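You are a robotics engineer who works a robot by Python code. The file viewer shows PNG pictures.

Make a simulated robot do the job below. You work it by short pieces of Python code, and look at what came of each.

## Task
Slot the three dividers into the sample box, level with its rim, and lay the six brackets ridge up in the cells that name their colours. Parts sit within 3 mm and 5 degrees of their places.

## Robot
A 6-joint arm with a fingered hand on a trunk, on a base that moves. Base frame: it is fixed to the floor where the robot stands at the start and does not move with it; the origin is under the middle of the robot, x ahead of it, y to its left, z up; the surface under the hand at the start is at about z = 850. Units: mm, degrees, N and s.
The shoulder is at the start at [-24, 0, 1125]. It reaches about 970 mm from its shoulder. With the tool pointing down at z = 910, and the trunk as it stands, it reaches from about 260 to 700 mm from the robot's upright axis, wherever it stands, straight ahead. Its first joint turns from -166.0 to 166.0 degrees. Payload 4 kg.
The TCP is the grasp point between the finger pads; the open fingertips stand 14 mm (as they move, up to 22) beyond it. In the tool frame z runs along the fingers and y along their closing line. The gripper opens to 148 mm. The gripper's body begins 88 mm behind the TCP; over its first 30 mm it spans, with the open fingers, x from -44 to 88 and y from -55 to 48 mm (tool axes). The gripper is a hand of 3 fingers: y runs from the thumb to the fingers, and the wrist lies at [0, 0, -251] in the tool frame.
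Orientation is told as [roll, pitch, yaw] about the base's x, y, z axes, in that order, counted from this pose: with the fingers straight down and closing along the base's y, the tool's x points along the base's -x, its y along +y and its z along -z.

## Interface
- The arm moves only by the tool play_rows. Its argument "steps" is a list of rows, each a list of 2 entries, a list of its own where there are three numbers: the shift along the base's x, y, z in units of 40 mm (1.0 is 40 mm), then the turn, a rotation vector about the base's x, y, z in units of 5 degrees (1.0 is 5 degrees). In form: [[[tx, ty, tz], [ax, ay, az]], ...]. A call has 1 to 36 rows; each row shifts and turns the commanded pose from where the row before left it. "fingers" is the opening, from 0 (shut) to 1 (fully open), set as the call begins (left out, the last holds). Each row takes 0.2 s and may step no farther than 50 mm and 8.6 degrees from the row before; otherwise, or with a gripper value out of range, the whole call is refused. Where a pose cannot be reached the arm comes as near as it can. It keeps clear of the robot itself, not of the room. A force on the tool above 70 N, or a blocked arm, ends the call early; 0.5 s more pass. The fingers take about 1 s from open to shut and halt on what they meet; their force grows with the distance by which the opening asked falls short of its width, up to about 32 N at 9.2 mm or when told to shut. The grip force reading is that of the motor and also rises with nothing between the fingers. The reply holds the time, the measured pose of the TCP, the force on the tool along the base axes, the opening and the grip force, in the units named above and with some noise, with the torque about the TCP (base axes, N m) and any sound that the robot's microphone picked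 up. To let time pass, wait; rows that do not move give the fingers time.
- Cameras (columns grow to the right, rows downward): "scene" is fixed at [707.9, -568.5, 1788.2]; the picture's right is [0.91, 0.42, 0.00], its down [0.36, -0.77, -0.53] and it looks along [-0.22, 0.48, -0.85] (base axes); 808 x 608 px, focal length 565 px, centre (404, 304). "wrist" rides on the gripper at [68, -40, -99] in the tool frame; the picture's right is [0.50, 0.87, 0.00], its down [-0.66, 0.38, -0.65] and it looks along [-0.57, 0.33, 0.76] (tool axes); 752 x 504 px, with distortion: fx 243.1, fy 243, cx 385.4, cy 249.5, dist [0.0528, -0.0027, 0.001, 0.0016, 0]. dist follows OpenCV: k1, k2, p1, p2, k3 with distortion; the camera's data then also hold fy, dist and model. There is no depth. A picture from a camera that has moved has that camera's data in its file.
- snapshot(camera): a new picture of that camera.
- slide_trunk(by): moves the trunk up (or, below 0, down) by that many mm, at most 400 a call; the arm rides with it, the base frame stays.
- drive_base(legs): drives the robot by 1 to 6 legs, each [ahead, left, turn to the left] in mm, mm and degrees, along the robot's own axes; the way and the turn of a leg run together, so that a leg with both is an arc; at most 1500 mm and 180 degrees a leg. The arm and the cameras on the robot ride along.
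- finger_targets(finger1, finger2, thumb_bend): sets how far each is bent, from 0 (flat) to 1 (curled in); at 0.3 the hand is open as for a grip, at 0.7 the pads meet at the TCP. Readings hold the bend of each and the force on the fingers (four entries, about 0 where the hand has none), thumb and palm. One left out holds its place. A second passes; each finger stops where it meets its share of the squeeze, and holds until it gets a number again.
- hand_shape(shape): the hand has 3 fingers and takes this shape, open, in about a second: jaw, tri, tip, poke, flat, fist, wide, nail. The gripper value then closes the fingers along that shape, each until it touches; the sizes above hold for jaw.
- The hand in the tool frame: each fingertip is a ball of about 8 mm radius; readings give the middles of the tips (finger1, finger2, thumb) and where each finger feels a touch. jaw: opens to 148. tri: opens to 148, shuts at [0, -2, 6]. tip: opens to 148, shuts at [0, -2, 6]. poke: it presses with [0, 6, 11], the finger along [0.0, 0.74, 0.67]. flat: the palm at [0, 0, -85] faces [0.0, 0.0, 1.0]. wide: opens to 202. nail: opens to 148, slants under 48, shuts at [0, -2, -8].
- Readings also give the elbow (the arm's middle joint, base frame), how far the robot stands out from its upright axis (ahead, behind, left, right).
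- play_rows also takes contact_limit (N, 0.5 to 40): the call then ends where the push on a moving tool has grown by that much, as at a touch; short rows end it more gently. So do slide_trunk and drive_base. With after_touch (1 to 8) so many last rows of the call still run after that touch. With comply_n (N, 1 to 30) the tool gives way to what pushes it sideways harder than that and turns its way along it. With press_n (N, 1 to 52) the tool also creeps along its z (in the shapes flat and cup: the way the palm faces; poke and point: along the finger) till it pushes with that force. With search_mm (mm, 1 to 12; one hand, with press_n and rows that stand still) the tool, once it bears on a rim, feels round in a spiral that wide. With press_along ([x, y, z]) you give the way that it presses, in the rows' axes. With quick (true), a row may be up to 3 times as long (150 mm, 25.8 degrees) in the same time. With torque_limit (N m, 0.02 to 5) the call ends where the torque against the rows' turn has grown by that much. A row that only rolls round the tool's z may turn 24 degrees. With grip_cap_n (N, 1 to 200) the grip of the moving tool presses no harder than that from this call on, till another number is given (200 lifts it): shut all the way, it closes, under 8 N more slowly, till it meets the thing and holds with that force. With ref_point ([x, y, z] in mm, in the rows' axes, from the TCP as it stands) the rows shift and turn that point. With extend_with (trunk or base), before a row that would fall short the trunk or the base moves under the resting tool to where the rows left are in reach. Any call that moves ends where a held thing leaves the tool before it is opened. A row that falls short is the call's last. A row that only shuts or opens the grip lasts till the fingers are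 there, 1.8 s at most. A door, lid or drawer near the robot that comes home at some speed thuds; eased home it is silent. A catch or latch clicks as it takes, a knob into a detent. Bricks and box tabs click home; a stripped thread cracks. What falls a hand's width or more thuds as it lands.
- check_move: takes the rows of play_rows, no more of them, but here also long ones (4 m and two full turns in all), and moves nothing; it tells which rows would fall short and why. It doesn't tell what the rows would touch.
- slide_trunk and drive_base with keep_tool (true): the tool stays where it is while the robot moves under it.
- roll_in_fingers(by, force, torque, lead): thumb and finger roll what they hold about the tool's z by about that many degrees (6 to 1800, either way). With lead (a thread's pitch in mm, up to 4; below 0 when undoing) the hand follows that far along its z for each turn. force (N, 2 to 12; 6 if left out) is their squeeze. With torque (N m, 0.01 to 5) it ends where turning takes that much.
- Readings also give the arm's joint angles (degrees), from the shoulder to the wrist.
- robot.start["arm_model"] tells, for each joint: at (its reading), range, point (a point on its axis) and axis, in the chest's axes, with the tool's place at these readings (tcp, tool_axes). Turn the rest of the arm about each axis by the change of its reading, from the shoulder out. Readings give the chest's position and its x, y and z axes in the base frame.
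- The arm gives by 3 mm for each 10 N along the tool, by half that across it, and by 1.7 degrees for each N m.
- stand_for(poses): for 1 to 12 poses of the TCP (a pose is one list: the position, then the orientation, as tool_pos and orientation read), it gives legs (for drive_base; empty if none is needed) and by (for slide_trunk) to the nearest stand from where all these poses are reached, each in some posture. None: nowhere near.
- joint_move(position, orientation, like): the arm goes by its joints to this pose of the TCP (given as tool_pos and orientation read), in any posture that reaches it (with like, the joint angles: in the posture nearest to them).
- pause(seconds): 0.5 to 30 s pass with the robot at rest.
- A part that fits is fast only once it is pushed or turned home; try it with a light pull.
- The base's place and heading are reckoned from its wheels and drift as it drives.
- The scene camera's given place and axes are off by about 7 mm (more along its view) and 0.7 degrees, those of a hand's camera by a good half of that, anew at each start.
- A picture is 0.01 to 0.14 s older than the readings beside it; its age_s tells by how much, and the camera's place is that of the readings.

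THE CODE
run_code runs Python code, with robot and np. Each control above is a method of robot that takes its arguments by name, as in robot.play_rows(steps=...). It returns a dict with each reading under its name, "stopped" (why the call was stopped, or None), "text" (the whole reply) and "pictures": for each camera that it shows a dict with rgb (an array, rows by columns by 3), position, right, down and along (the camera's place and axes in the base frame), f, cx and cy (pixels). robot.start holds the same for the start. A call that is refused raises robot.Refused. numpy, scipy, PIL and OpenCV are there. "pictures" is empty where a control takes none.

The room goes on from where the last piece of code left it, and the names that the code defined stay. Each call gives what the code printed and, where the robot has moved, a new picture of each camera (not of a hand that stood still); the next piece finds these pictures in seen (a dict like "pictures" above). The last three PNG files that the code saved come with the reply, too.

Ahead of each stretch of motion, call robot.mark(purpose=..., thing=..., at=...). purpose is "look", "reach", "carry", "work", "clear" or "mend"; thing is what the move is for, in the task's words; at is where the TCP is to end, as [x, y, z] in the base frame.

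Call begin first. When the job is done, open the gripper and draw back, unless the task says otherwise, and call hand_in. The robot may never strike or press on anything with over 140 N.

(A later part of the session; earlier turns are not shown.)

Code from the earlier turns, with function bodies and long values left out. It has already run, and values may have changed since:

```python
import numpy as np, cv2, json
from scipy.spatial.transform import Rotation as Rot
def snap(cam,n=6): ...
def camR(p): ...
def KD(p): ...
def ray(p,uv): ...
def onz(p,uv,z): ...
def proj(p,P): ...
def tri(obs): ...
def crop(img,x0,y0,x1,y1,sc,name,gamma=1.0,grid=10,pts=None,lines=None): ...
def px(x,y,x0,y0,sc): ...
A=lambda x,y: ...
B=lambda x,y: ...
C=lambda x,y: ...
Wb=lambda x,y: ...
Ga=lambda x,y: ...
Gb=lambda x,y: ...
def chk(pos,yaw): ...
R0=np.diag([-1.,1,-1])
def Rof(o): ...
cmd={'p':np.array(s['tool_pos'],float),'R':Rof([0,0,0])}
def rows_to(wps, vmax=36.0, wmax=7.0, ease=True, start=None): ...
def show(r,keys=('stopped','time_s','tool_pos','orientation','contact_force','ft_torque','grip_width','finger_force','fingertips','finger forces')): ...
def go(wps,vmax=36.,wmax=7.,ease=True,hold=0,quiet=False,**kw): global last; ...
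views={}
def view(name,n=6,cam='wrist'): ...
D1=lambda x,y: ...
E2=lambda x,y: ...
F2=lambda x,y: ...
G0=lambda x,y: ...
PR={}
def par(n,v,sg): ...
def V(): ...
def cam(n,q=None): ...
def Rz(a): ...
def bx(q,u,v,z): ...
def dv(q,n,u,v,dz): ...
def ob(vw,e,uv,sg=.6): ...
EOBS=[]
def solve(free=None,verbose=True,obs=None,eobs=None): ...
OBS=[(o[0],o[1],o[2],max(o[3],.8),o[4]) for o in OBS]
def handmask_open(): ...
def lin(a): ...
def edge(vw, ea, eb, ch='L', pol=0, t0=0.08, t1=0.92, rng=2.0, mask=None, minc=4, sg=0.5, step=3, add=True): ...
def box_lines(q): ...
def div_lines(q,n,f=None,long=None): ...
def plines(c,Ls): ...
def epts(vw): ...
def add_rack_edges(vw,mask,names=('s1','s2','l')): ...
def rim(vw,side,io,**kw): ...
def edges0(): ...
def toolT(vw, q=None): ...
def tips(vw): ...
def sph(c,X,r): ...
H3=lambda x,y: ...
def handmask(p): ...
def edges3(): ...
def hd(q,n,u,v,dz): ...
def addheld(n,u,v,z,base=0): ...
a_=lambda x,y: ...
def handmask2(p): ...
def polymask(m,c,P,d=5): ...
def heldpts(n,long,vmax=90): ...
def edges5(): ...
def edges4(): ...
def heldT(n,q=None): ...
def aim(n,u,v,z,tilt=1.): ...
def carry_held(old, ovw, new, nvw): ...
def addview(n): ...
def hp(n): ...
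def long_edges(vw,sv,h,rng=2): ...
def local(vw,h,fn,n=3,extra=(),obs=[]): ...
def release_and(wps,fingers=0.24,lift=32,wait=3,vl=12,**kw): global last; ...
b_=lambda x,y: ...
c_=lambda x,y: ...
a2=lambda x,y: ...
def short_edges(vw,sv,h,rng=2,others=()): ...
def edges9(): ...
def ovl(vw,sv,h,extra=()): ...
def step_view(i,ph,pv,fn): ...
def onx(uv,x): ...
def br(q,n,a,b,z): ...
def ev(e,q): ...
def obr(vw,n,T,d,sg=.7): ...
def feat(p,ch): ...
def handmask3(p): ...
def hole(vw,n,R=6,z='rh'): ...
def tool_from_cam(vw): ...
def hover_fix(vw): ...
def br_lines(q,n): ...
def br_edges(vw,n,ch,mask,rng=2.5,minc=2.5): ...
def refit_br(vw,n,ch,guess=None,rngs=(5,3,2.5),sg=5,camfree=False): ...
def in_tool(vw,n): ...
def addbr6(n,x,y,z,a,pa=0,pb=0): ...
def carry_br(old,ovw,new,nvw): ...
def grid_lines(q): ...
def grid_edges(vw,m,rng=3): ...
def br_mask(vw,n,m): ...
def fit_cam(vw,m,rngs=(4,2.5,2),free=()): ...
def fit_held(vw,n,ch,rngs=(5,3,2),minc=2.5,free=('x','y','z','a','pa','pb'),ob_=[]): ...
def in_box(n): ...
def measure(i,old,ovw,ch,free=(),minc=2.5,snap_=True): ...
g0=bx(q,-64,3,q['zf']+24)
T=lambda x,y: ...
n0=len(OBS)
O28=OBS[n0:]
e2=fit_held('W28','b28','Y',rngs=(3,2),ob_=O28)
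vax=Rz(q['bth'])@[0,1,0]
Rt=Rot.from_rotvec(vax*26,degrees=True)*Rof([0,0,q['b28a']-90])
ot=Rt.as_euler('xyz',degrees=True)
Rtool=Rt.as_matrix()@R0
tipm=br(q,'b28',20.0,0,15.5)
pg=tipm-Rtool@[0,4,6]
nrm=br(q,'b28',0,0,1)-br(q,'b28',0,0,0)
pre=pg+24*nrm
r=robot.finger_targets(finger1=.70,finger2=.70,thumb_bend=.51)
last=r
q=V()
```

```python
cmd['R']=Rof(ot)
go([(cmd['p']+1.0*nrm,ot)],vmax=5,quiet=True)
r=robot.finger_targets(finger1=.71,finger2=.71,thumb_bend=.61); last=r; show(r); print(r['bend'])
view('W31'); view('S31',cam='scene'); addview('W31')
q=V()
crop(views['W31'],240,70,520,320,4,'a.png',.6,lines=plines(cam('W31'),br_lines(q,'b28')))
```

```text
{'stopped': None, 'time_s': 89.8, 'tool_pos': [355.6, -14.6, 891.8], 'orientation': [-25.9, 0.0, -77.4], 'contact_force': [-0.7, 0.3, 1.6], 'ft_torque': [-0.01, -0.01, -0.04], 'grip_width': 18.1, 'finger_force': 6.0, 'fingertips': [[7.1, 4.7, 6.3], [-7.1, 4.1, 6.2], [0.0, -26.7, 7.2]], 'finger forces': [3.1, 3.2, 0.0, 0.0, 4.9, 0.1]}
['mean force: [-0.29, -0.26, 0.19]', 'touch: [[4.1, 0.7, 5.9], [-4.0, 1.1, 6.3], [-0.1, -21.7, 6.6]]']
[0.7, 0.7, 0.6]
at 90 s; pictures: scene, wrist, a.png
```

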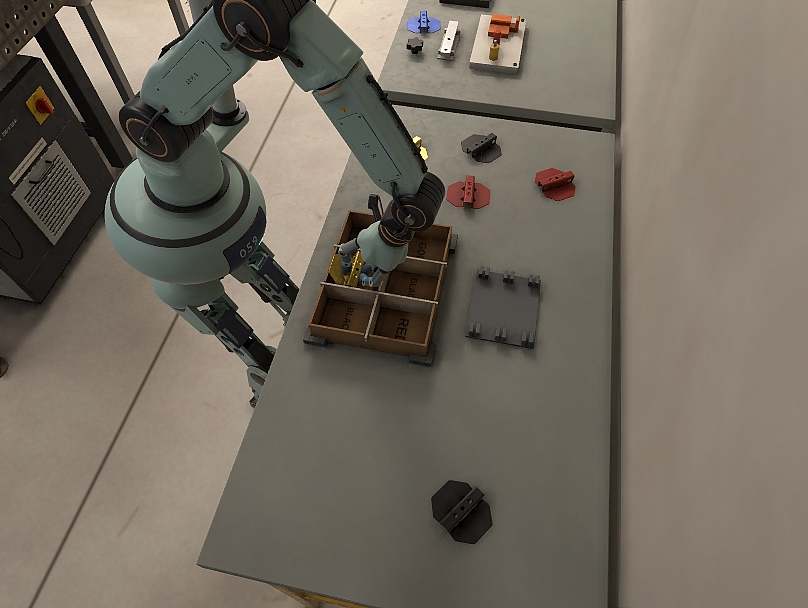

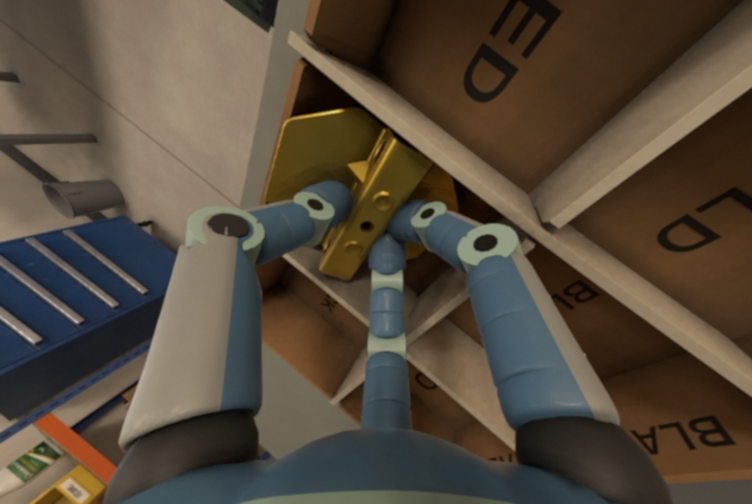

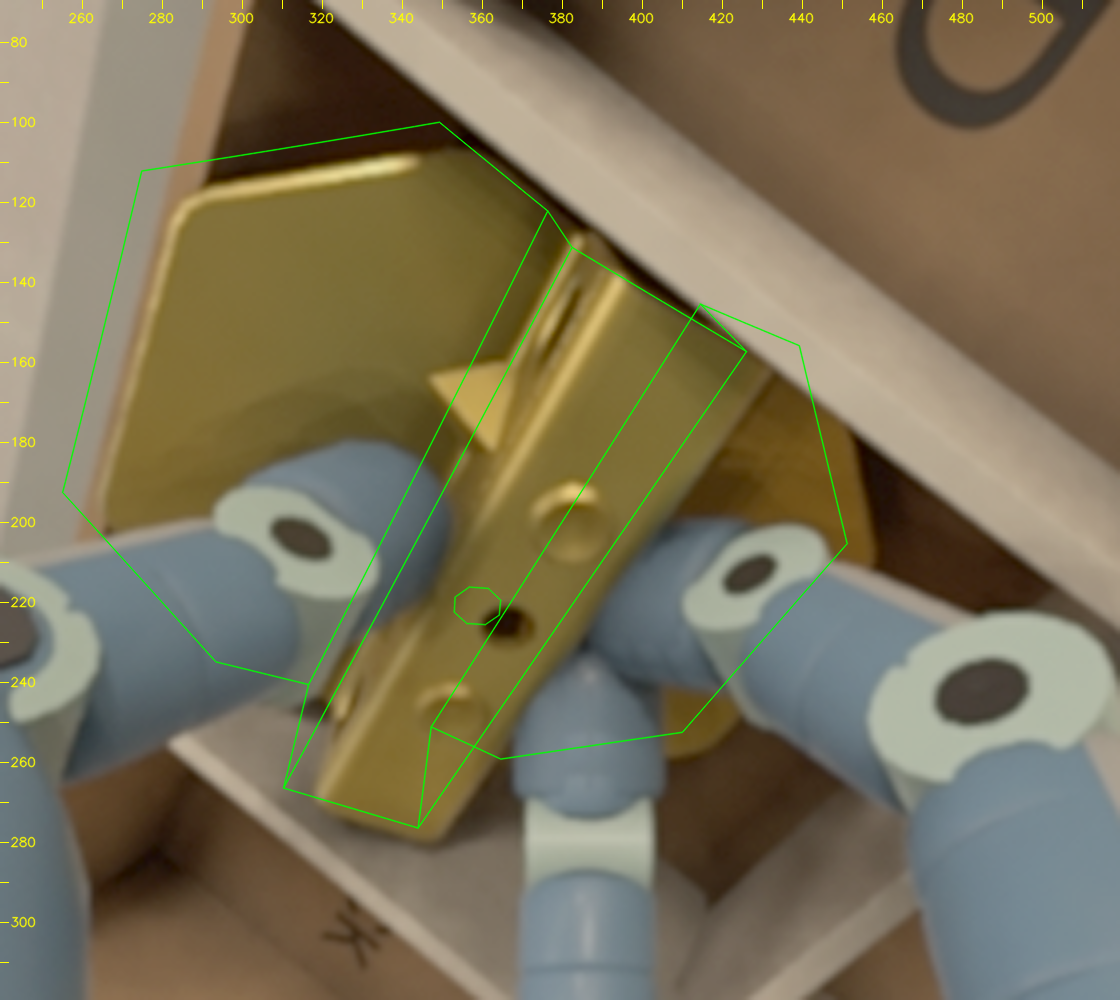

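```python
for k in 'xyz': PR['W31t'+k][2]=1.
q=V(); g0=br(q,'b28',5,0,0); addbr6('b31',*g0,q['b28a'],0,31)
fit_cam('W31',br_mask('W31','b31',handmask3(views['W31']))); e2=fit_held('W31','b31','Y'); in_tool('W31','b31'); in_box('b31')
crop(views['W31'],240,70,520,320,4,'a.png',.6,lines=plines(cam('W31'),br_lines(V(),'b31')),pts=e2)
def brT(n):
    q=V(); o=br(q,n,0,0,0); return np.array([br(q,n,1,0,0)-o,br(q,n,0,1,0)-o,br(q,n,0,0,1)-o]).T,o
def aim_br(n,u,v,h,tilt=0,keep=0.,flip=False):
    q=V(); R,o=brT(n); Rd=Rz(q['bth']+(180 if flip else 0))@Rot.from_rotvec([0,tilt,0],degrees=True).as_matrix(); od=bx(q,u,v,q['zf']+h)
    rv=Rot.from_matrix(Rd@R.T).as_rotvec(); rv[:2]*=1-keep; dR=Rot.from_rotvec(rv)
    return od+dR.apply(cmd['p']-o),(dR*cmd['R']).as_euler('xyz',degrees=True)
def finger_pts(r):
    rs=[6,9.7,25.7,34,42]; dip=[np.interp(r,rs,[18,21.3,36,45,51]),np.interp(r,rs,[-15,-15,-15.5,-16,-16.5])]; pip=[np.interp(r,rs,[42,44,55,61,63.5]),np.interp(r,rs,[-39.5,-40,-43,-46,-47])]
    P=[(r,6),dip,pip]; out=[]
    for (a,b,ra,rb) in((P[0],P[1],8,9),(P[1],P[2],9,10.5)):
        for t_ in np.linspace(0,1,12): out.append((a[0]+(b[0]-a[0])*t_,a[1]+(b[1]-a[1])*t_,ra+(rb-ra)*t_))
    return np.array(out)
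def clearance(p,o,rf,rt,cu,cv):
    q=V(); R=Rof(o).as_matrix()@R0; res=[]
    for ang,r in((30,rf),(150,rf),(270,rt)):
        F=finger_pts(r); X=np.c_[F[:,0]*np.cos(np.radians(ang)),F[:,0]*np.sin(np.radians(ang)),F[:,1]]@R.T+p
        w=(X-[q['bx'],q['by'],q['zr']+2])@Rz(q['bth']); d=np.minimum(52-np.abs(w[:,0]-cu),45-np.abs(w[:,1]-cv))
        res.append((np.hypot(np.clip(d,0,None),np.clip(w[:,2],0,None))-F[:,2]).min())
    return np.round(res,1)
q=V(); w=in_box('b31'); t0=q['b31pb']
path=[aim_br('b31',u,0,2.5+48.5*np.sin(np.radians(t_)),t_) for u,t_ in((w[0]+4,t0-1),(-58.5,25),(-56,17),(-54.5,8),(-54.3,0))]
for p_,o_ in path: print(p_,o_,clearance(p_,o_,8,27,-54,0))
```

```text
cam 460 [0.42, -0.1, -0.72, -0.02, -0.02, 0.03] {}
rms 0.5315501488197647
b31x=336.79(0.10), b31y=-17.13(0.13), b31z=879.08(0.18), b31a=10.79(0.24), b31pa=0.17(0.21), b31pb=31.03(0.46)
bracket in tool [  0.9 -12.5  19.1] yaw 1.7 tilt a,b [ 5.2 -1. ]
in box u,v,above floor [-64.9   1.8  25.5] yaw -2.13 tilt 0.2 31.0
in box u,v,above floor [-64.9   1.8  25.5] yaw -2.13 tilt 0.2 31.0
[359.3 -14.9 891.7] [-25.   -0.3 -75.1] [ 4.8  3.8 28.1]
[360.6 -14.6 889.5] [-20.   -0.5 -75.1] [ 5.7  4.6 27.6]
[361.2 -14.5 885.4] [-12.   -0.7 -75.2] [ 6.4  6.8 22.3]
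[360.1 -14.7 880.2] [ -3.   -1.  -75.3] [ 5.2  6.2 11.3]
[357.8 -15.3 875.1] [  5.   -1.2 -75.5] [ 3.5  4.6 -1.9]
at 90 s; pictures: a.png
```

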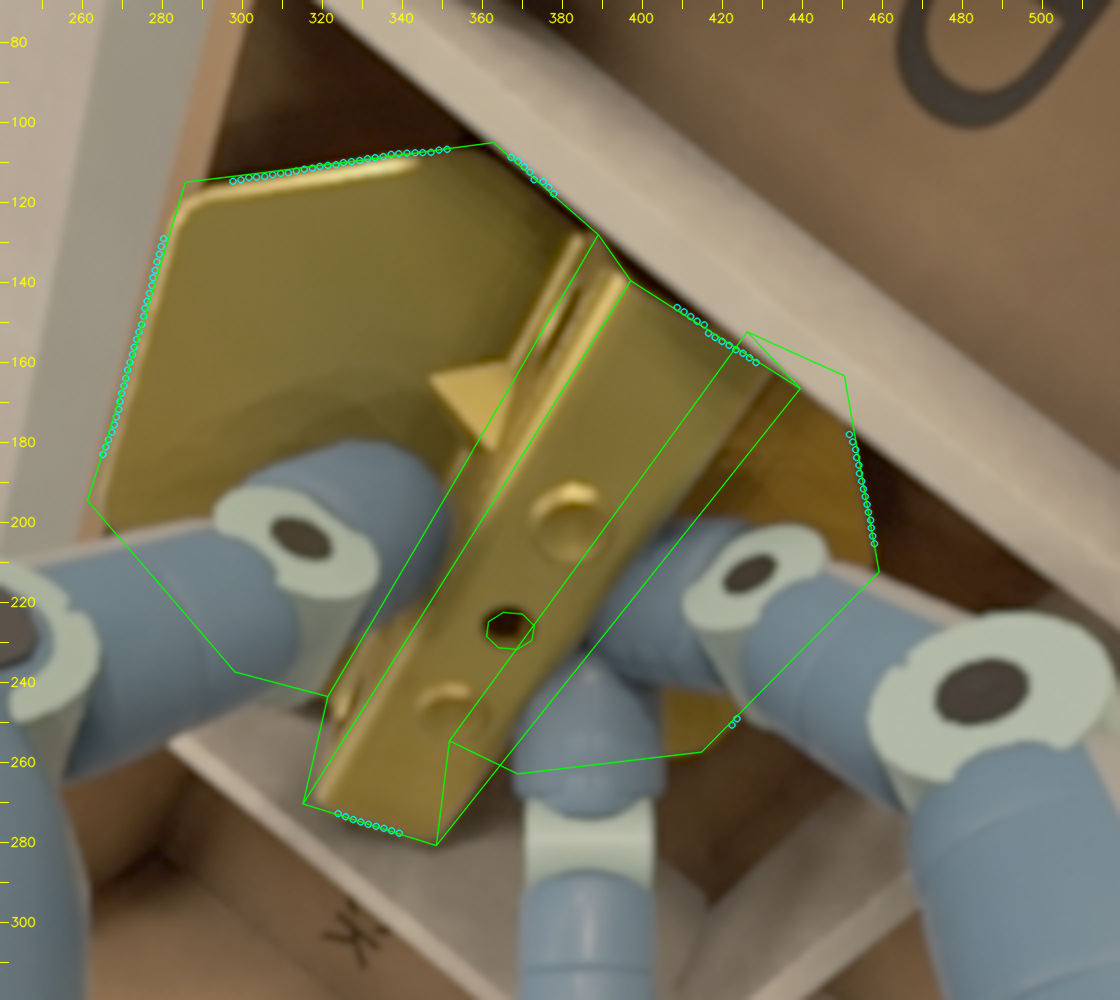

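```python
ob('W31',"br('b31',0,0,rh)",hole('W31','b31'),.3); o31=[OBS.pop()]
PR['b31a'][1]=PR['b31a'][0]=V()['b28a']; PR['b31a'][2]=.15
e2=fit_held('W31','b31','Y',rngs=(3,2),ob_=o31); w=in_box('b31'); q=V(); t0=q['b31pb']
path=[aim_br('b31',u,0,2.5+48.5*np.sin(np.radians(t_)),t_) for u,t_ in((w[0]+4,t0-1),(-58.5,25),(-56,17),(-54.5,9),(-54.3,5))]
for p_,o_ in path: print(p_,o_,clearance(p_,o_,8,27,-54,0))
go(path,vmax=4,wmax=2.5,contact_limit=4)
measure(32,'b31','W31','Y')
```

```text
rms 0.991577510047027
b31x=336.46(0.10), b31y=-17.46(0.12), b31z=878.62(0.18), b31a=11.85(0.30), b31pa=0.18(0.22), b31pb=29.94(0.31)
in box u,v,above floor [-65.3   1.5  25. ] yaw -1.08 tilt 0.2 29.9
[359.3 -15.  891.3] [-25.   -0.3 -76.1] [ 4.2  3.9 28.1]
[361.2 -14.6 889.6] [-21.1  -0.3 -76.2] [ 4.3  3.9 28.6]
[361.7 -14.5 885.7] [-13.1  -0.5 -76.2] [ 6.5  6.1 23.8]
[360.9 -14.6 881.1] [ -5.1  -0.6 -76.3] [ 5.9  5.6 14.3]
[359.9 -14.9 878.7] [ -1.1  -0.6 -76.3] [5.3 5.  8.3]
{'stopped': None, 'time_s': 92.7, 'tool_pos': [361.1, -15.6, 879.0], 'orientation': [-1.2, -0.6, -76.6], 'contact_force': [-0.6, -0.1, -0.1], 'ft_torque': [0.0, -0.01, 0.04], 'grip_width': 17.2, 'finger_force': 11.2, 'fingertips': [[7.1, 4.0, 6.0], [-5.9, 5.4, 5.3], [0.2, -27.0, 6.1]], 'finger forces': [6.5, 6.3, 0.0, 0.0, 9.7, 0.0]}
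['touch: [[5.7, 0.3, 5.0], [-4.9, -0.2, 4.4], [0.0, -21.4, 6.7]]', "joints allow a turn about the tool's z of: [180.0, -160.0]"]
cam 546 [0.65, -0.42, -0.3, 0.0, 0.12, 0.01] {}
rms 0.5543175883114325
b32x=348.79(0.09), b32y=-16.98(0.14), b32z=859.78(0.24), b32a=13.52(0.43), b32pa=1.62(0.20), b32pb=3.10(0.45)
bracket in tool [  0.4 -11.5  19.4] yaw -0.2 tilt a,b [ 1.9 -2.2]
in box u,v,above floor [-53.2  -0.8   6.2] yaw 0.6 tilt 1.6 3.1
at 93 s; pictures: scene, wrist, a.png
```

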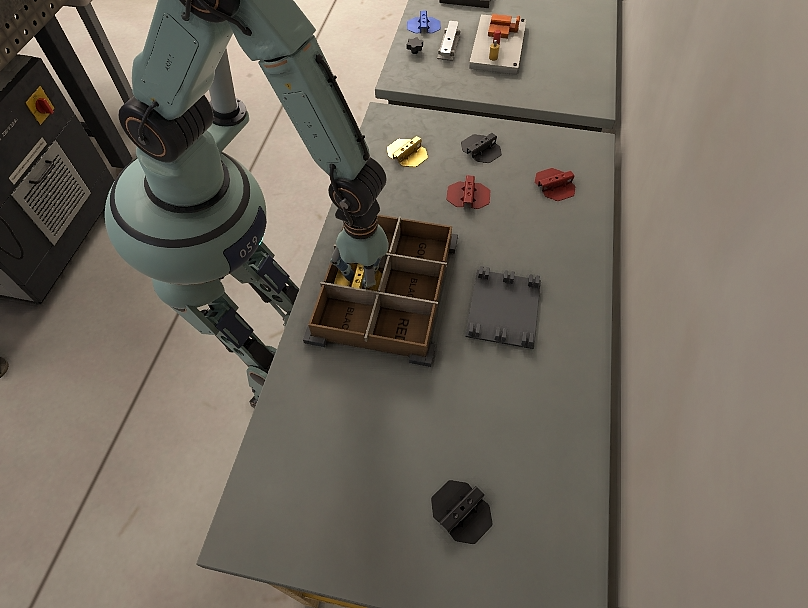

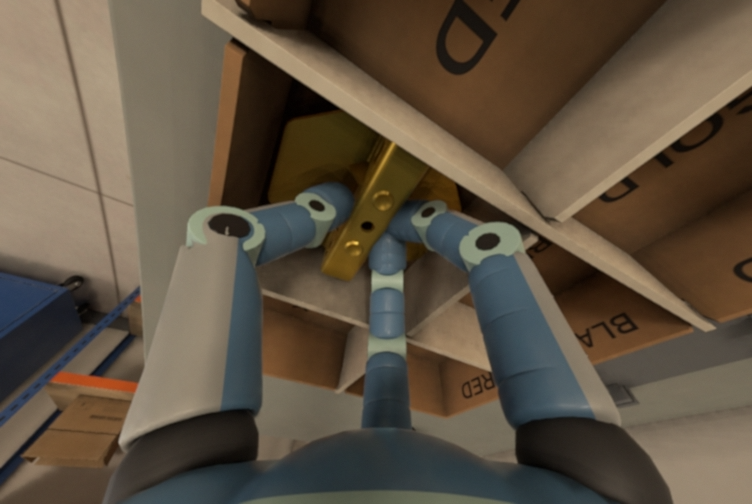

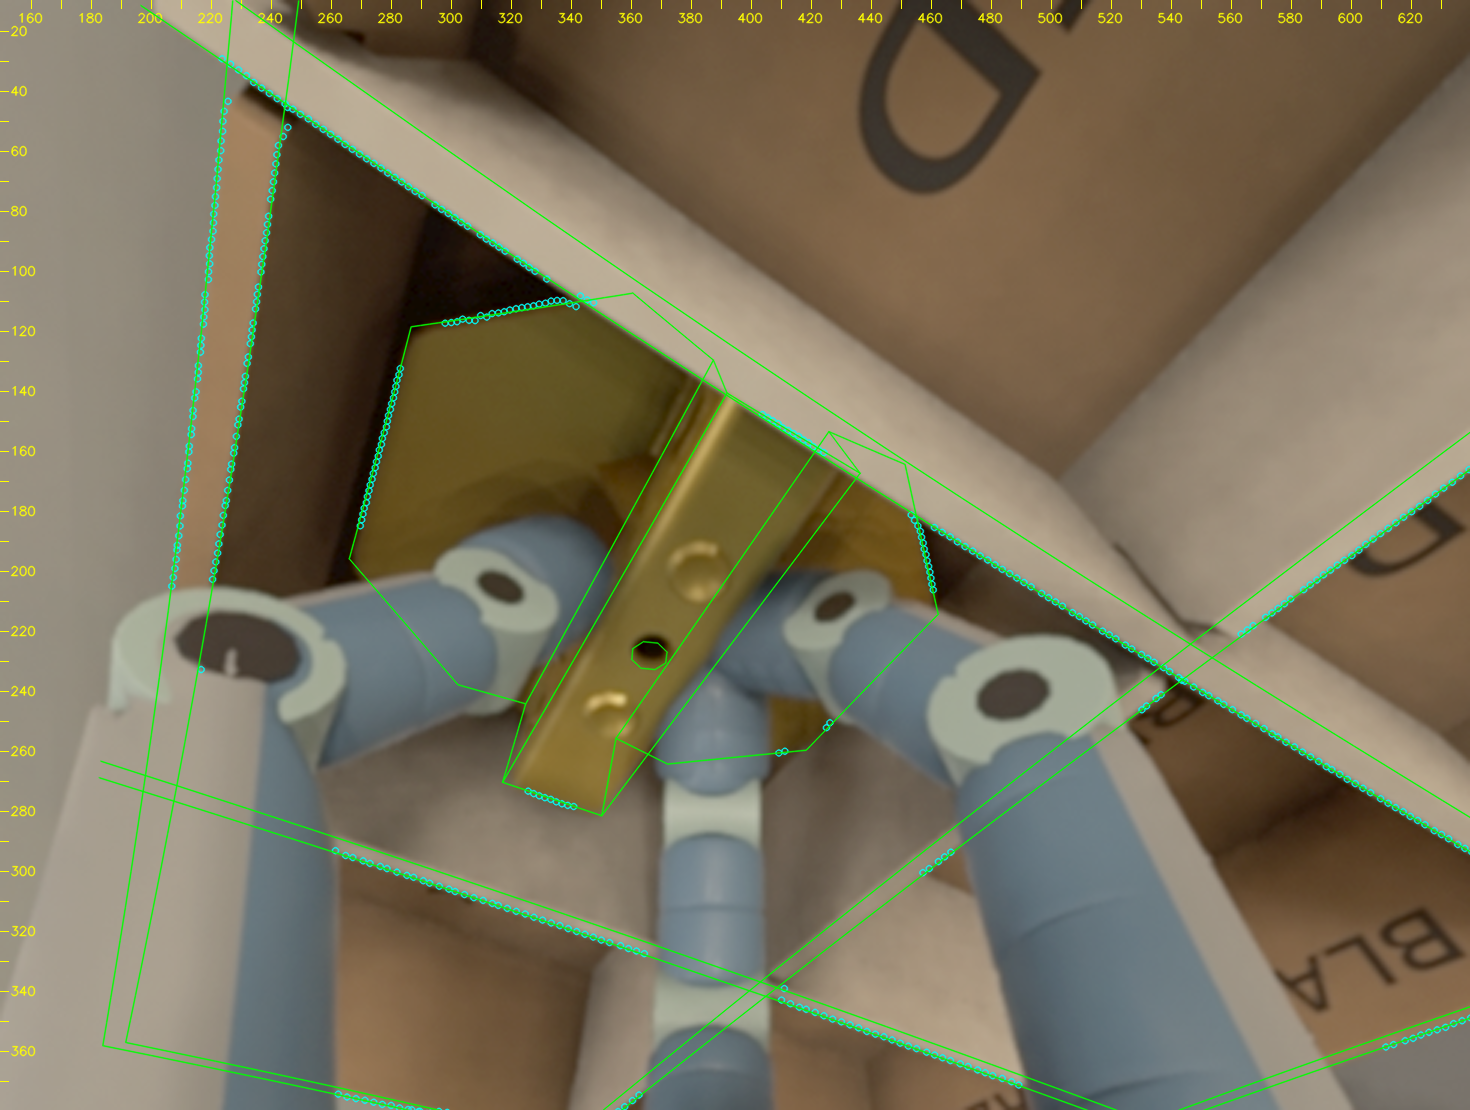

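```python
def cell_mask(vw,cu,cv,m,d=3):
    q=V(); c=cam(vw); P=[]
    cs=[(cu-52,cv-45),(cu+52,cv-45),(cu+52,cv+45),(cu-52,cv+45),(cu-52,cv-45)]
    for a,b in zip(cs[:-1],cs[1:]):
        for t_ in np.linspace(0,1,10): P.append(bx(q,a[0]+(b[0]-a[0])*t_,a[1]+(b[1]-a[1])*t_,q['zr']))
    mm=np.zeros_like(m); cv2.fillPoly(mm,[np.round(np.clip(proj(c,P),-3000,3000)).astype(np.int32)],1)
    return m|cv2.dilate(1-mm,np.ones((2*d+1,2*d+1),np.uint8))
def fit_held(vw,n,ch,rngs=(5,3,2),minc=2.5,free=('x','y','z','a','pa','pb'),cell=None,use_hole=False):
    m=handmask3(views[vw]); o_=[]
    if cell is not None: m=cell_mask(vw,*cell,m,d=4)
    if use_hole:
        ob(vw,f"br('{n}',0,0,rh)",hole(vw,n,R=9),.4); o_=[OBS.pop()]; EOBS.clear(); solve(free=[n+'x',n+'y'],obs=o_,verbose=False)
    for i,rg in enumerate(rngs):
        EOBS.clear(); br_edges(vw,n,ch,m,rng=rg,minc=minc); solve(free=[n+k for k in free],obs=o_,verbose=i==len(rngs)-1)
    return epts(vw)
def measure(i,old,ovw,ch,free=(),minc=2.5,snap_=True,cell=None,use_hole=False,held=True,flat=False):
    vw=f'W{i}'; n=f'b{i}'
    if snap_: view(vw); view(f'S{i}',cam='scene'); addview(vw)
    for k in 'xyz': PR[vw+'t'+k][2]=1.
    def init():
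        if held: carry_br(old,ovw,n,vw)
        else: q=V(); addbr6(n,*[q[old+k] for k in('x','y','z','a','pa','pb')])
        if flat:
            for k,v,sg in(('z',V()['zf'],.7),('pa',0,.5),('pb',0,.5)): PR[n+k]=[v,v,sg]
        else:
            for k,sg in(('z',1.5),('pa',1.5),('pb',2)): PR[n+k][2]=sg
    init(); m=br_mask(vw,n,handmask3(views[vw])); e1=fit_cam(vw,m,free=free)
    init(); e2=fit_held(vw,n,ch,minc=minc,cell=cell,use_hole=use_hole); in_tool(vw,n); w=in_box(n); q=V()
    crop(views[vw],200,40,560,340,4,'a.png',.5,lines=plines(cam(vw),br_lines(q,n)+grid_lines(q)),pts=np.vstack([e1,e2]))
    return w
w=measure(32,'b31','W31','Y',snap_=False,cell=(-54,0),use_hole=True)
p,o=aim_br('b32',-53.5,-.2,-3,keep=1.); print(p,o)
go([(p,o)],vmax=2,contact_limit=4)
w=measure(33,'b32','W32','Y',cell=(-54,0),use_hole=True)
```

```text
cam 546 [0.65, -0.42, -0.3, 0.0, 0.12, 0.01] {}
rms 0.39402655263769804
b32x=348.75(0.08), b32y=-17.08(0.12), b32z=858.78(0.21), b32a=14.96(0.36), b32pa=-1.06(0.42), b32pb=3.31(0.32)
bracket in tool [  0.4 -11.6  20.4] yaw -1.5 tilt a,b [2.1 0.5]
in box u,v,above floor [-53.3  -0.9   5.2] yaw 2.03 tilt -1.1 3.3
[359.6 -14.7 870.5] [ -1.1  -0.6 -78.4]
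{'stopped': "stopped in row 7: the force on the tool changed by as much as was asked; the commanded pose now lies on the row's line, as far along as the tool got", 'time_s': 94.7, 'tool_pos': [361.7, -14.6, 873.9], 'orientation': [-0.8, -0.6, -78.4], 'contact_force': [0.5, -0.6, 1.2], 'ft_torque': [0.02, -0.02, -0.01], 'grip_width': 16.5, 'finger_force': 12.4, 'fingertips': [[7.1, 4.2, 4.9], [-5.7, 3.7, 5.3], [0.2, -27.8, 6.8]], 'finger forces': [6.9, 7.1, 0.0, 0.0, 10.1, 0.1]}
['touch: [[4.5, -0.9, 5.6], [-4.0, 0.0, 5.0], [-0.1, -21.9, 6.9]]', "joints allow a turn about the tool's z of: [180.0, -160.0]", "stopped in row 7: the force on the tool changed by as much as was asked; the commanded pose now lies on the row's line, as far along as the tool got"]
cam 530 [0.02, -0.11, 1.49, 0.07, 0.08, 0.02] {}
rms 0.4086645416116965
b33x=349.65(0.08), b33y=-16.69(0.11), b33z=852.79(0.21), b33a=13.93(0.33), b33pa=-0.42(0.44), b33pb=-0.02(0.29)
bracket in tool [  0.3 -11.3  20.3] yaw -2.3 tilt a,b [-1.1 -0.1]
in box u,v,above floor [-52.3  -0.7  -0.8] yaw 1.01 tilt -0.4 -0.0
at 95 s; pictures: scene, wrist, a.png
```

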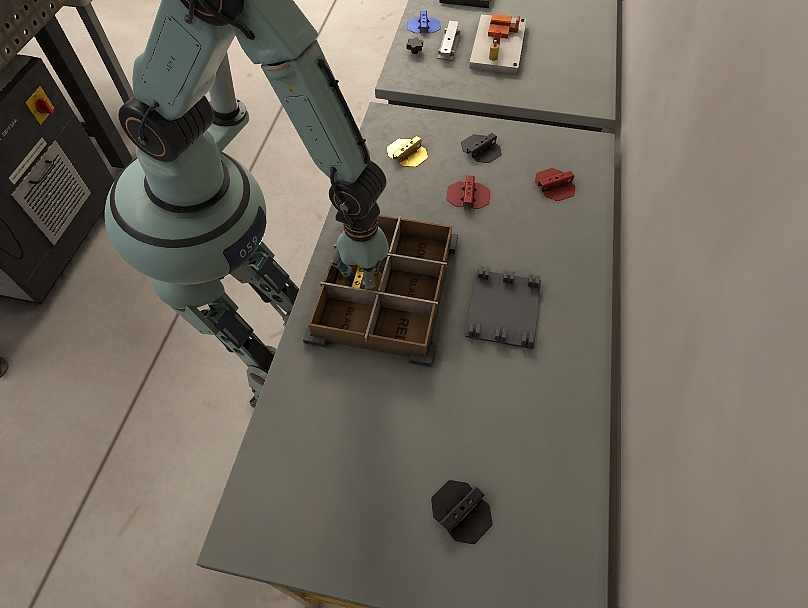

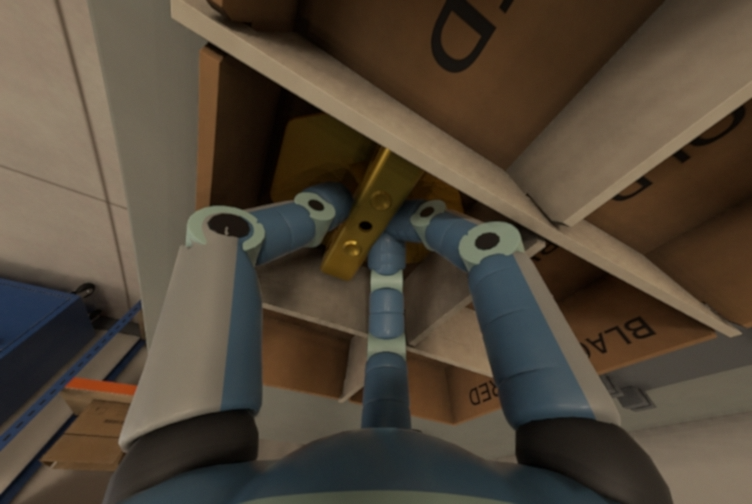

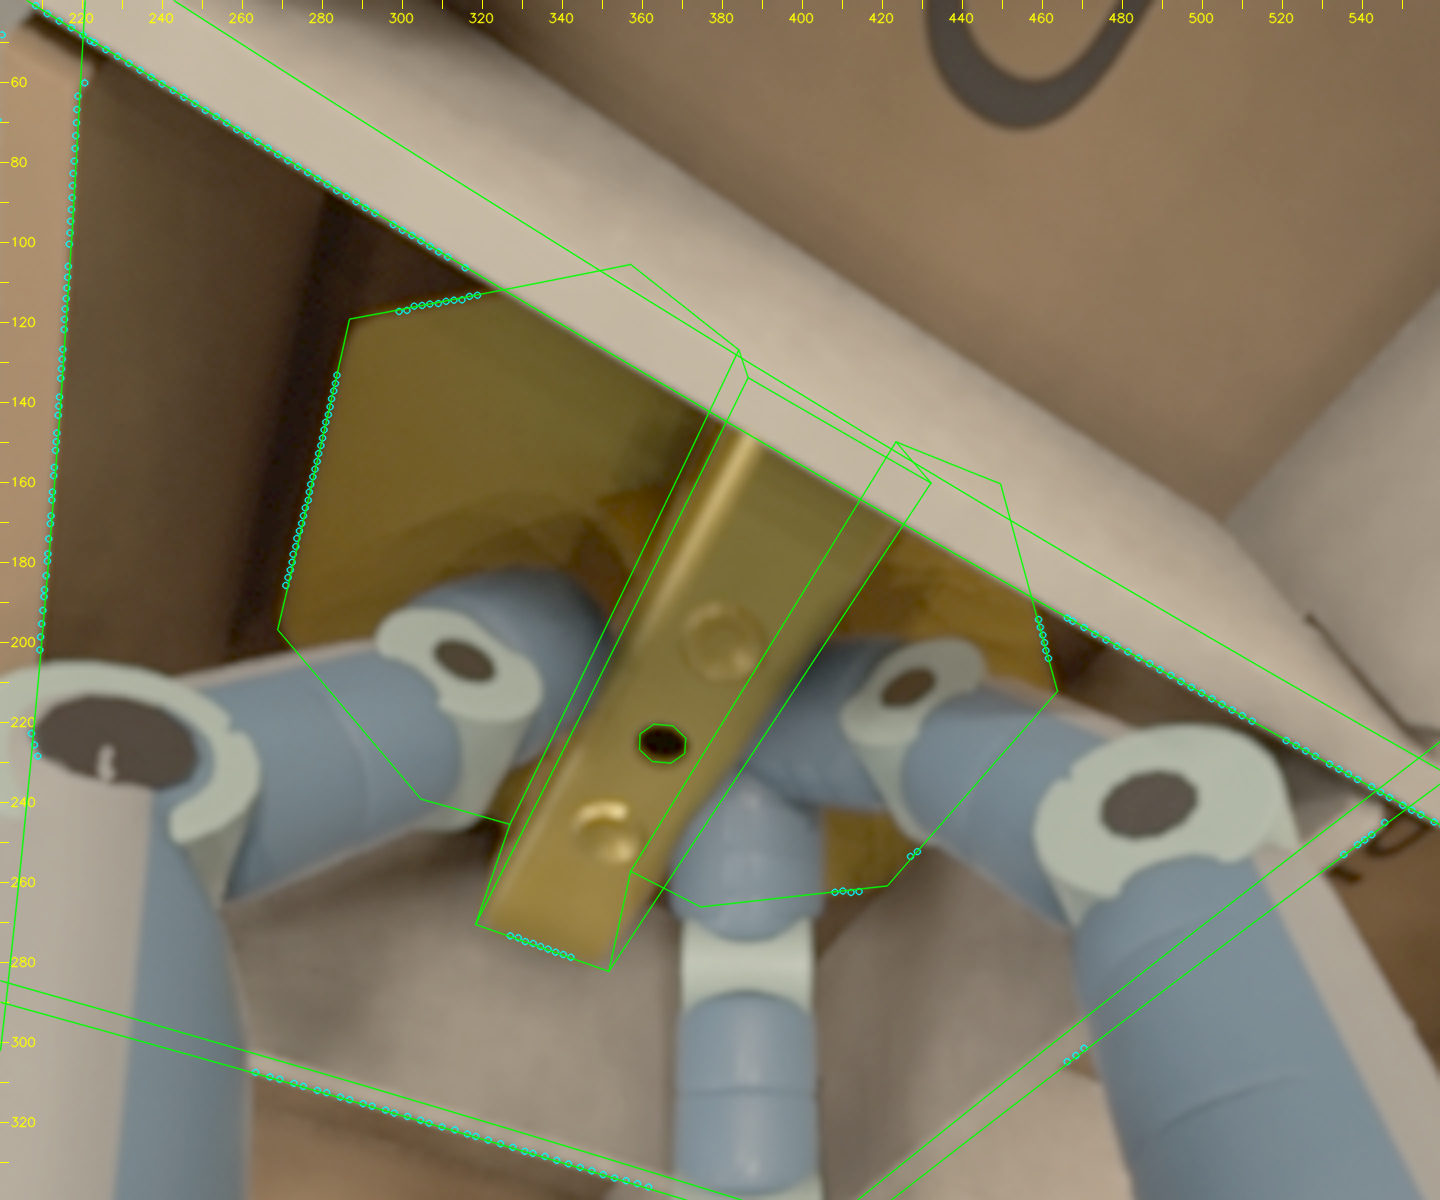

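```python
cmd['p'][:2]=p[:2]; cmd['R']=Rof(o)
robot.mark(purpose='clear',thing='gold bracket',at=(cmd['p']+[0,0,55]).tolist())
r=robot.finger_targets(finger1=.685,finger2=.685,thumb_bend=.555); last=r; show(r); print(r['bend'])
w=measure(34,'b33','W33','Y',cell=(-54,0),use_hole=True,held=False,flat=True)
```

```text
{'stopped': None, 'time_s': 95.7, 'tool_pos': [361.7, -14.6, 873.6], 'orientation': [-0.9, -0.6, -78.4], 'contact_force': [-0.4, 0.5, -0.6], 'ft_torque': [-0.02, 0.02, 0.0], 'grip_width': 28.6, 'finger_force': 0.2, 'fingertips': [[10.4, 5.9, 4.1], [-10.6, 5.6, 4.4], [-0.2, -36.4, 6.9]], 'finger forces': [0.1, 0.0, 0.0, 0.0, 0.0, 0.1]}
['mean force: [0.24, 0.02, 0.49]']
[0.68, 0.68, 0.55]
cam 522 [0.02, -0.07, 1.47, 0.06, 0.08, 0.01] {}
rms 0.4282320180390723
b34x=349.66(0.08), b34y=-16.60(0.10), b34z=852.90(0.19), b34a=13.86(0.31), b34pa=-0.29(0.35), b34pb=-0.14(0.24)
bracket in tool [  0.4 -11.2  19.9] yaw -2.2 tilt a,b [-1.2 -0.3]
in box u,v,above floor [-52.3  -0.6  -0.7] yaw 0.93 tilt -0.3 -0.1
at 96 s; pictures: scene, wrist, a.png
```

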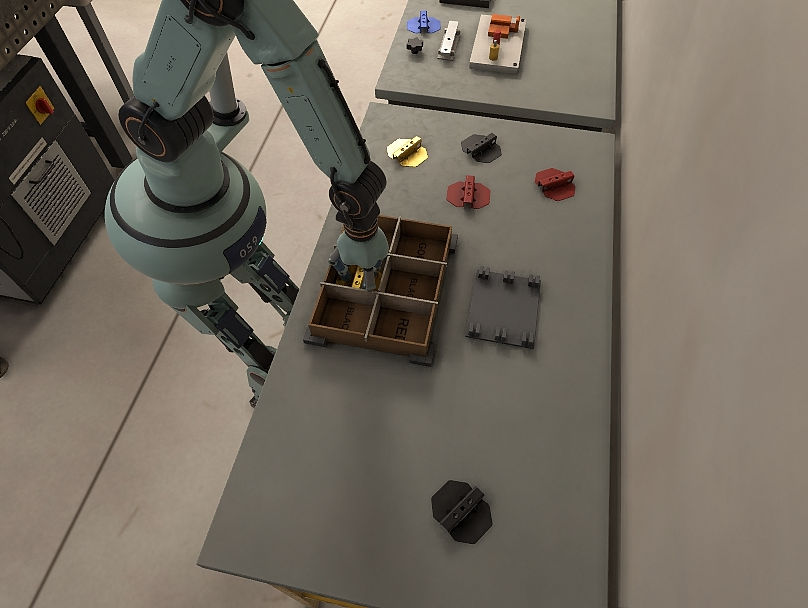

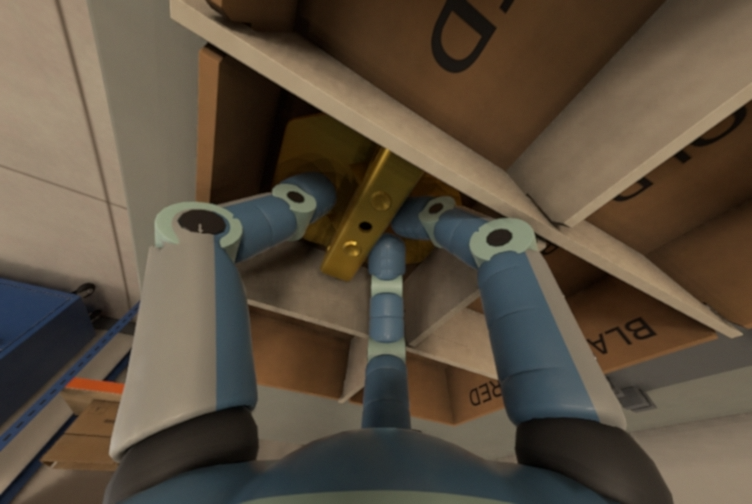

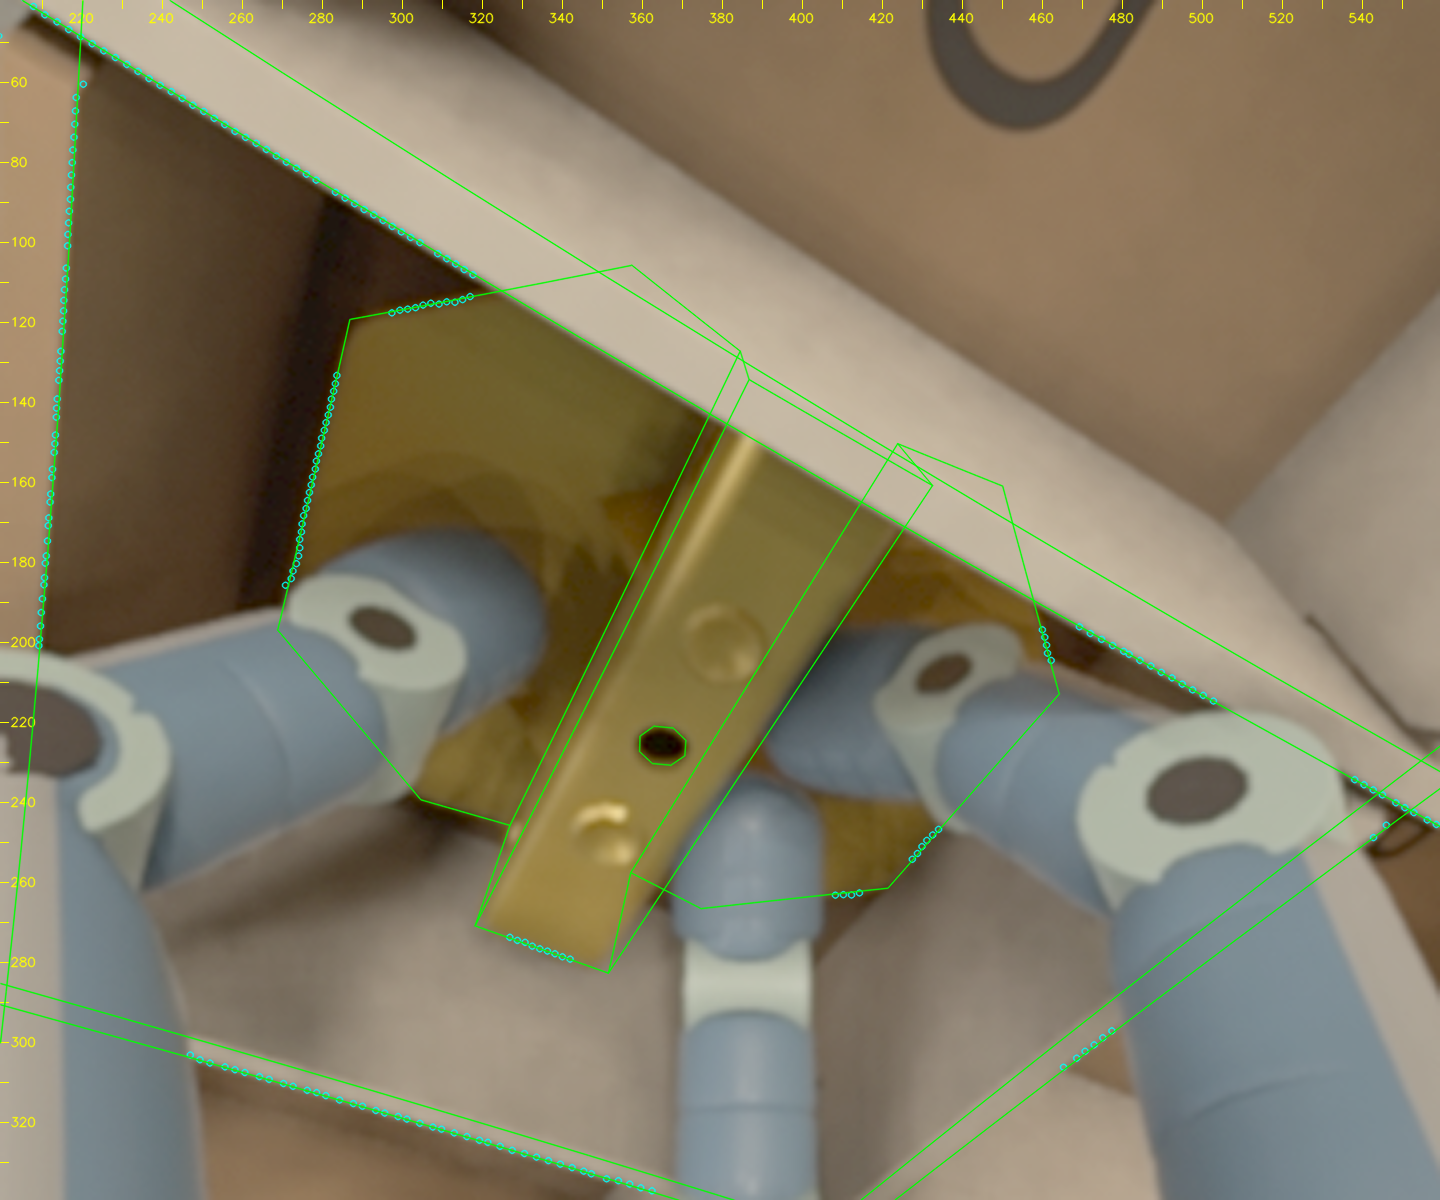

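```python
q=V(); U=Rz(q['bth'])@[1,0,0]; Vv=Rz(q['bth'])@[0,1,0]
def d2rows(ds): return [[(np.array(d,float)/40).tolist(),[0,0,0]] for d in ds]
def lift_out(pre=()):
    global last
    ds=list(pre)+[.8*U+[0,0,2],[0,0,6],[0,0,12],[0,0,16],[0,0,16]]
    cmd['p']=cmd['p']+np.sum(ds,0); return d2rows(ds)
def run(rows,wps,**kw):
    global last
    vm=kw.pop('vmax',34)
    rows=rows+rows_to(wps,vmax=vm,wmax=7); r=robot.play_rows(steps=rows,**kw); last=r; show(r)
    if r['stopped']: cmd['p']=np.array(r['tool_pos'],float); cmd['R']=Rof(r['orientation'])
    else: cmd['p']=np.array(wps[-1][0],float); cmd['R']=Rof(wps[-1][1])
    return r
rows=lift_out([-1.7*U,[0,0,0]]); r=robot.play_rows(steps=rows); last=r; show(r)
w=measure(35,'b34','W34','Y',cell=(-54,0),use_hole=True,held=False,flat=True)
```

```text
{'stopped': None, 'time_s': 97.8, 'tool_pos': [360.4, -16.1, 924.1], 'orientation': [-0.9, -0.6, -78.4], 'contact_force': [-0.1, -0.3, 0.3], 'ft_torque': [0.02, -0.03, 0.01], 'grip_width': 27.7, 'finger_force': 0.0, 'fingertips': [[10.4, 6.5, 5.8], [-10.4, 6.2, 6.2], [0.0, -35.5, 6.2]], 'finger forces': [0.0, 0.1, 0.0, 0.0, 0.0, 0.0]}
["joints allow a turn about the tool's z of: [180.0, -160.0]"]
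cam 530 [0.38, -0.19, 0.12, -0.02, -0.03, 0.08] {}
rms 0.31409092919316955
b35x=348.01(0.09), b35y=-16.63(0.12), b35z=853.00(0.24), b35a=13.52(0.37), b35pa=0.01(0.35), b35pb=0.04(0.33)
bracket in tool [  1.6 -11.4  71.4] yaw -1.9 tilt a,b [-1.  -0.6]
in box u,v,above floor [-53.9  -0.3  -0.6] yaw 0.59 tilt 0.0 0.0
at 98 s; pictures: scene, wrist, a.png
```

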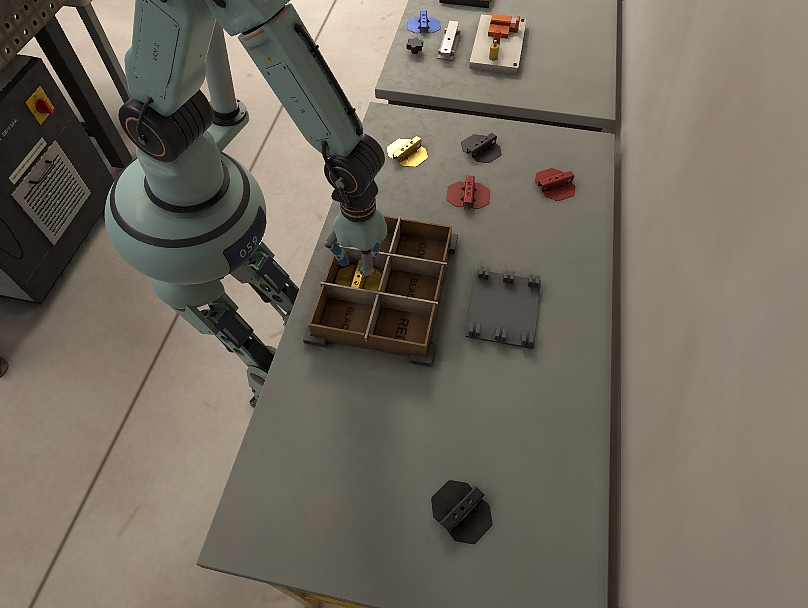

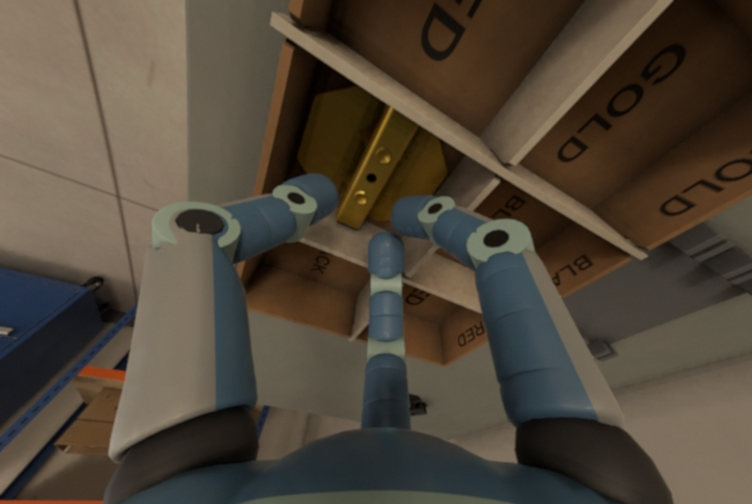

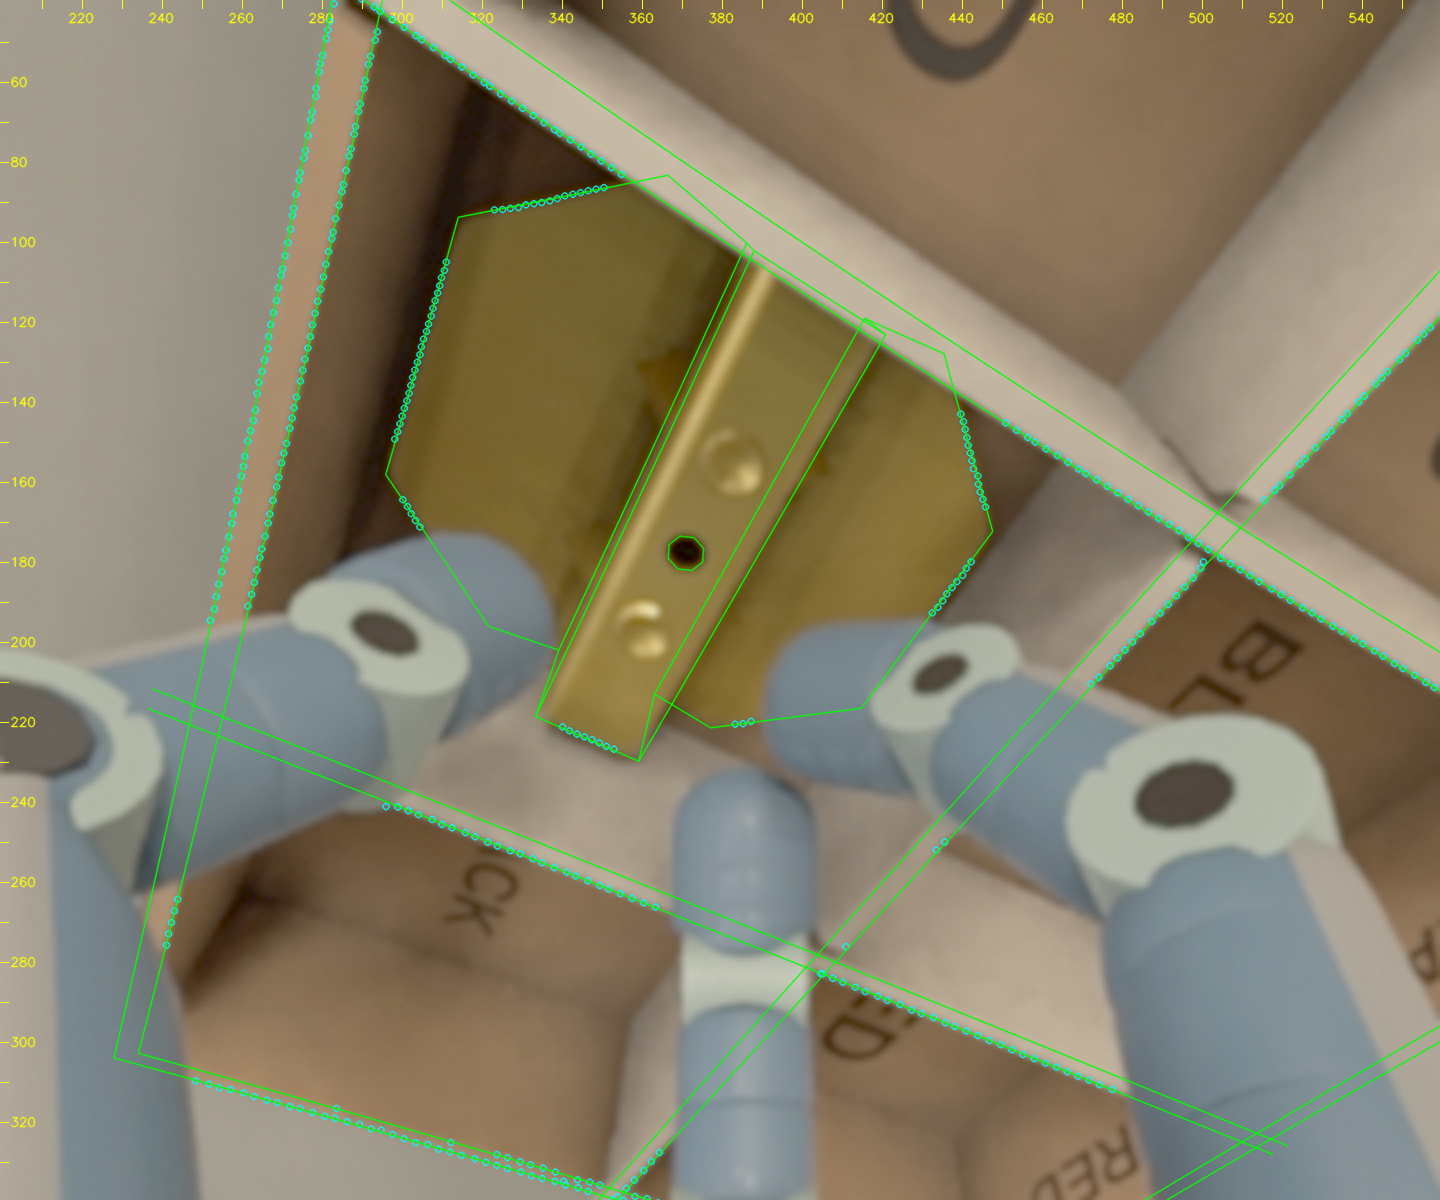

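```python
hover_fix('W35')
def to_bracket(n,thing,via=None,z=900):
    q=V(); g=br(q,n,14.6,0,0); yaw=q[n+'a']-90
    robot.mark(purpose='reach',thing=thing,at=[g[0],g[1],869])
    p0=cmd['p']; y0=cmd['R'].as_euler('xyz',degrees=True)[2]; e=np.array([g[0],g[1],z])
    mid=p0+(e-p0)*.3; mid[2]=935; mid2=p0+(e-p0)*.75; mid2[2]=928
    go([(mid,[0,0,y0+(yaw-y0)*.3]),(mid2,[0,0,y0+(yaw-y0)*.75]),(e,[0,0,yaw])],vmax=36)
def look_bracket(i,n,ch,minc=2.5):
    vw=f'W{i}'; view(vw); addview(vw); q=V()
    for k in 'xyz': PR[vw+'t'+k][2]=.7
    addbr6(f'b{i}',q[n+'x'],q[n+'y'],q['ztab'],q[n+'a'])
    for k,sg in(('z',1.),('pa',.2),('pb',.2)): PR[f'b{i}'+k][2]=sg
    e=fit_held(vw,f'b{i}',ch,use_hole=True,minc=minc); in_tool(vw,f'b{i}')
    crop(views[vw],240,50,520,300,5,'a.png',.5,lines=plines(cam(vw),br_lines(V(),f'b{i}')),pts=e)
to_bracket('gL','second gold bracket'); look_bracket(36,'gL','Y')
```

```text
offset [ 1.8 -0.6 -1.7]
{'stopped': None, 'time_s': 100.8, 'tool_pos': [288.3, 367.4, 899.3], 'orientation': [-0.1, 0.1, -108.1], 'contact_force': [0.1, -0.9, 1.3], 'ft_torque': [0.0, 0.01, -0.02], 'grip_width': 27.7, 'finger_force': 0.1, 'fingertips': [[10.4, 6.5, 5.8], [-10.4, 6.2, 6.2], [0.0, -35.5, 6.2]], 'finger forces': [0.0, 0.1, 0.0, 0.1, 0.0, 0.1]}
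["joints allow a turn about the tool's z of: [90.0, -250.0]"]
rms 0.33402318163070643
b36x=278.60(0.09), b36y=367.14(0.09), b36z=848.83(0.25), b36a=-18.02(0.19), b36pa=-0.02(0.16), b36pb=-0.04(0.19)
bracket in tool [ -3.2 -11.5  51.3] yaw 0.0 tilt a,b [-0.  -0.1]
at 101 s; pictures: scene, wrist, a.png
```

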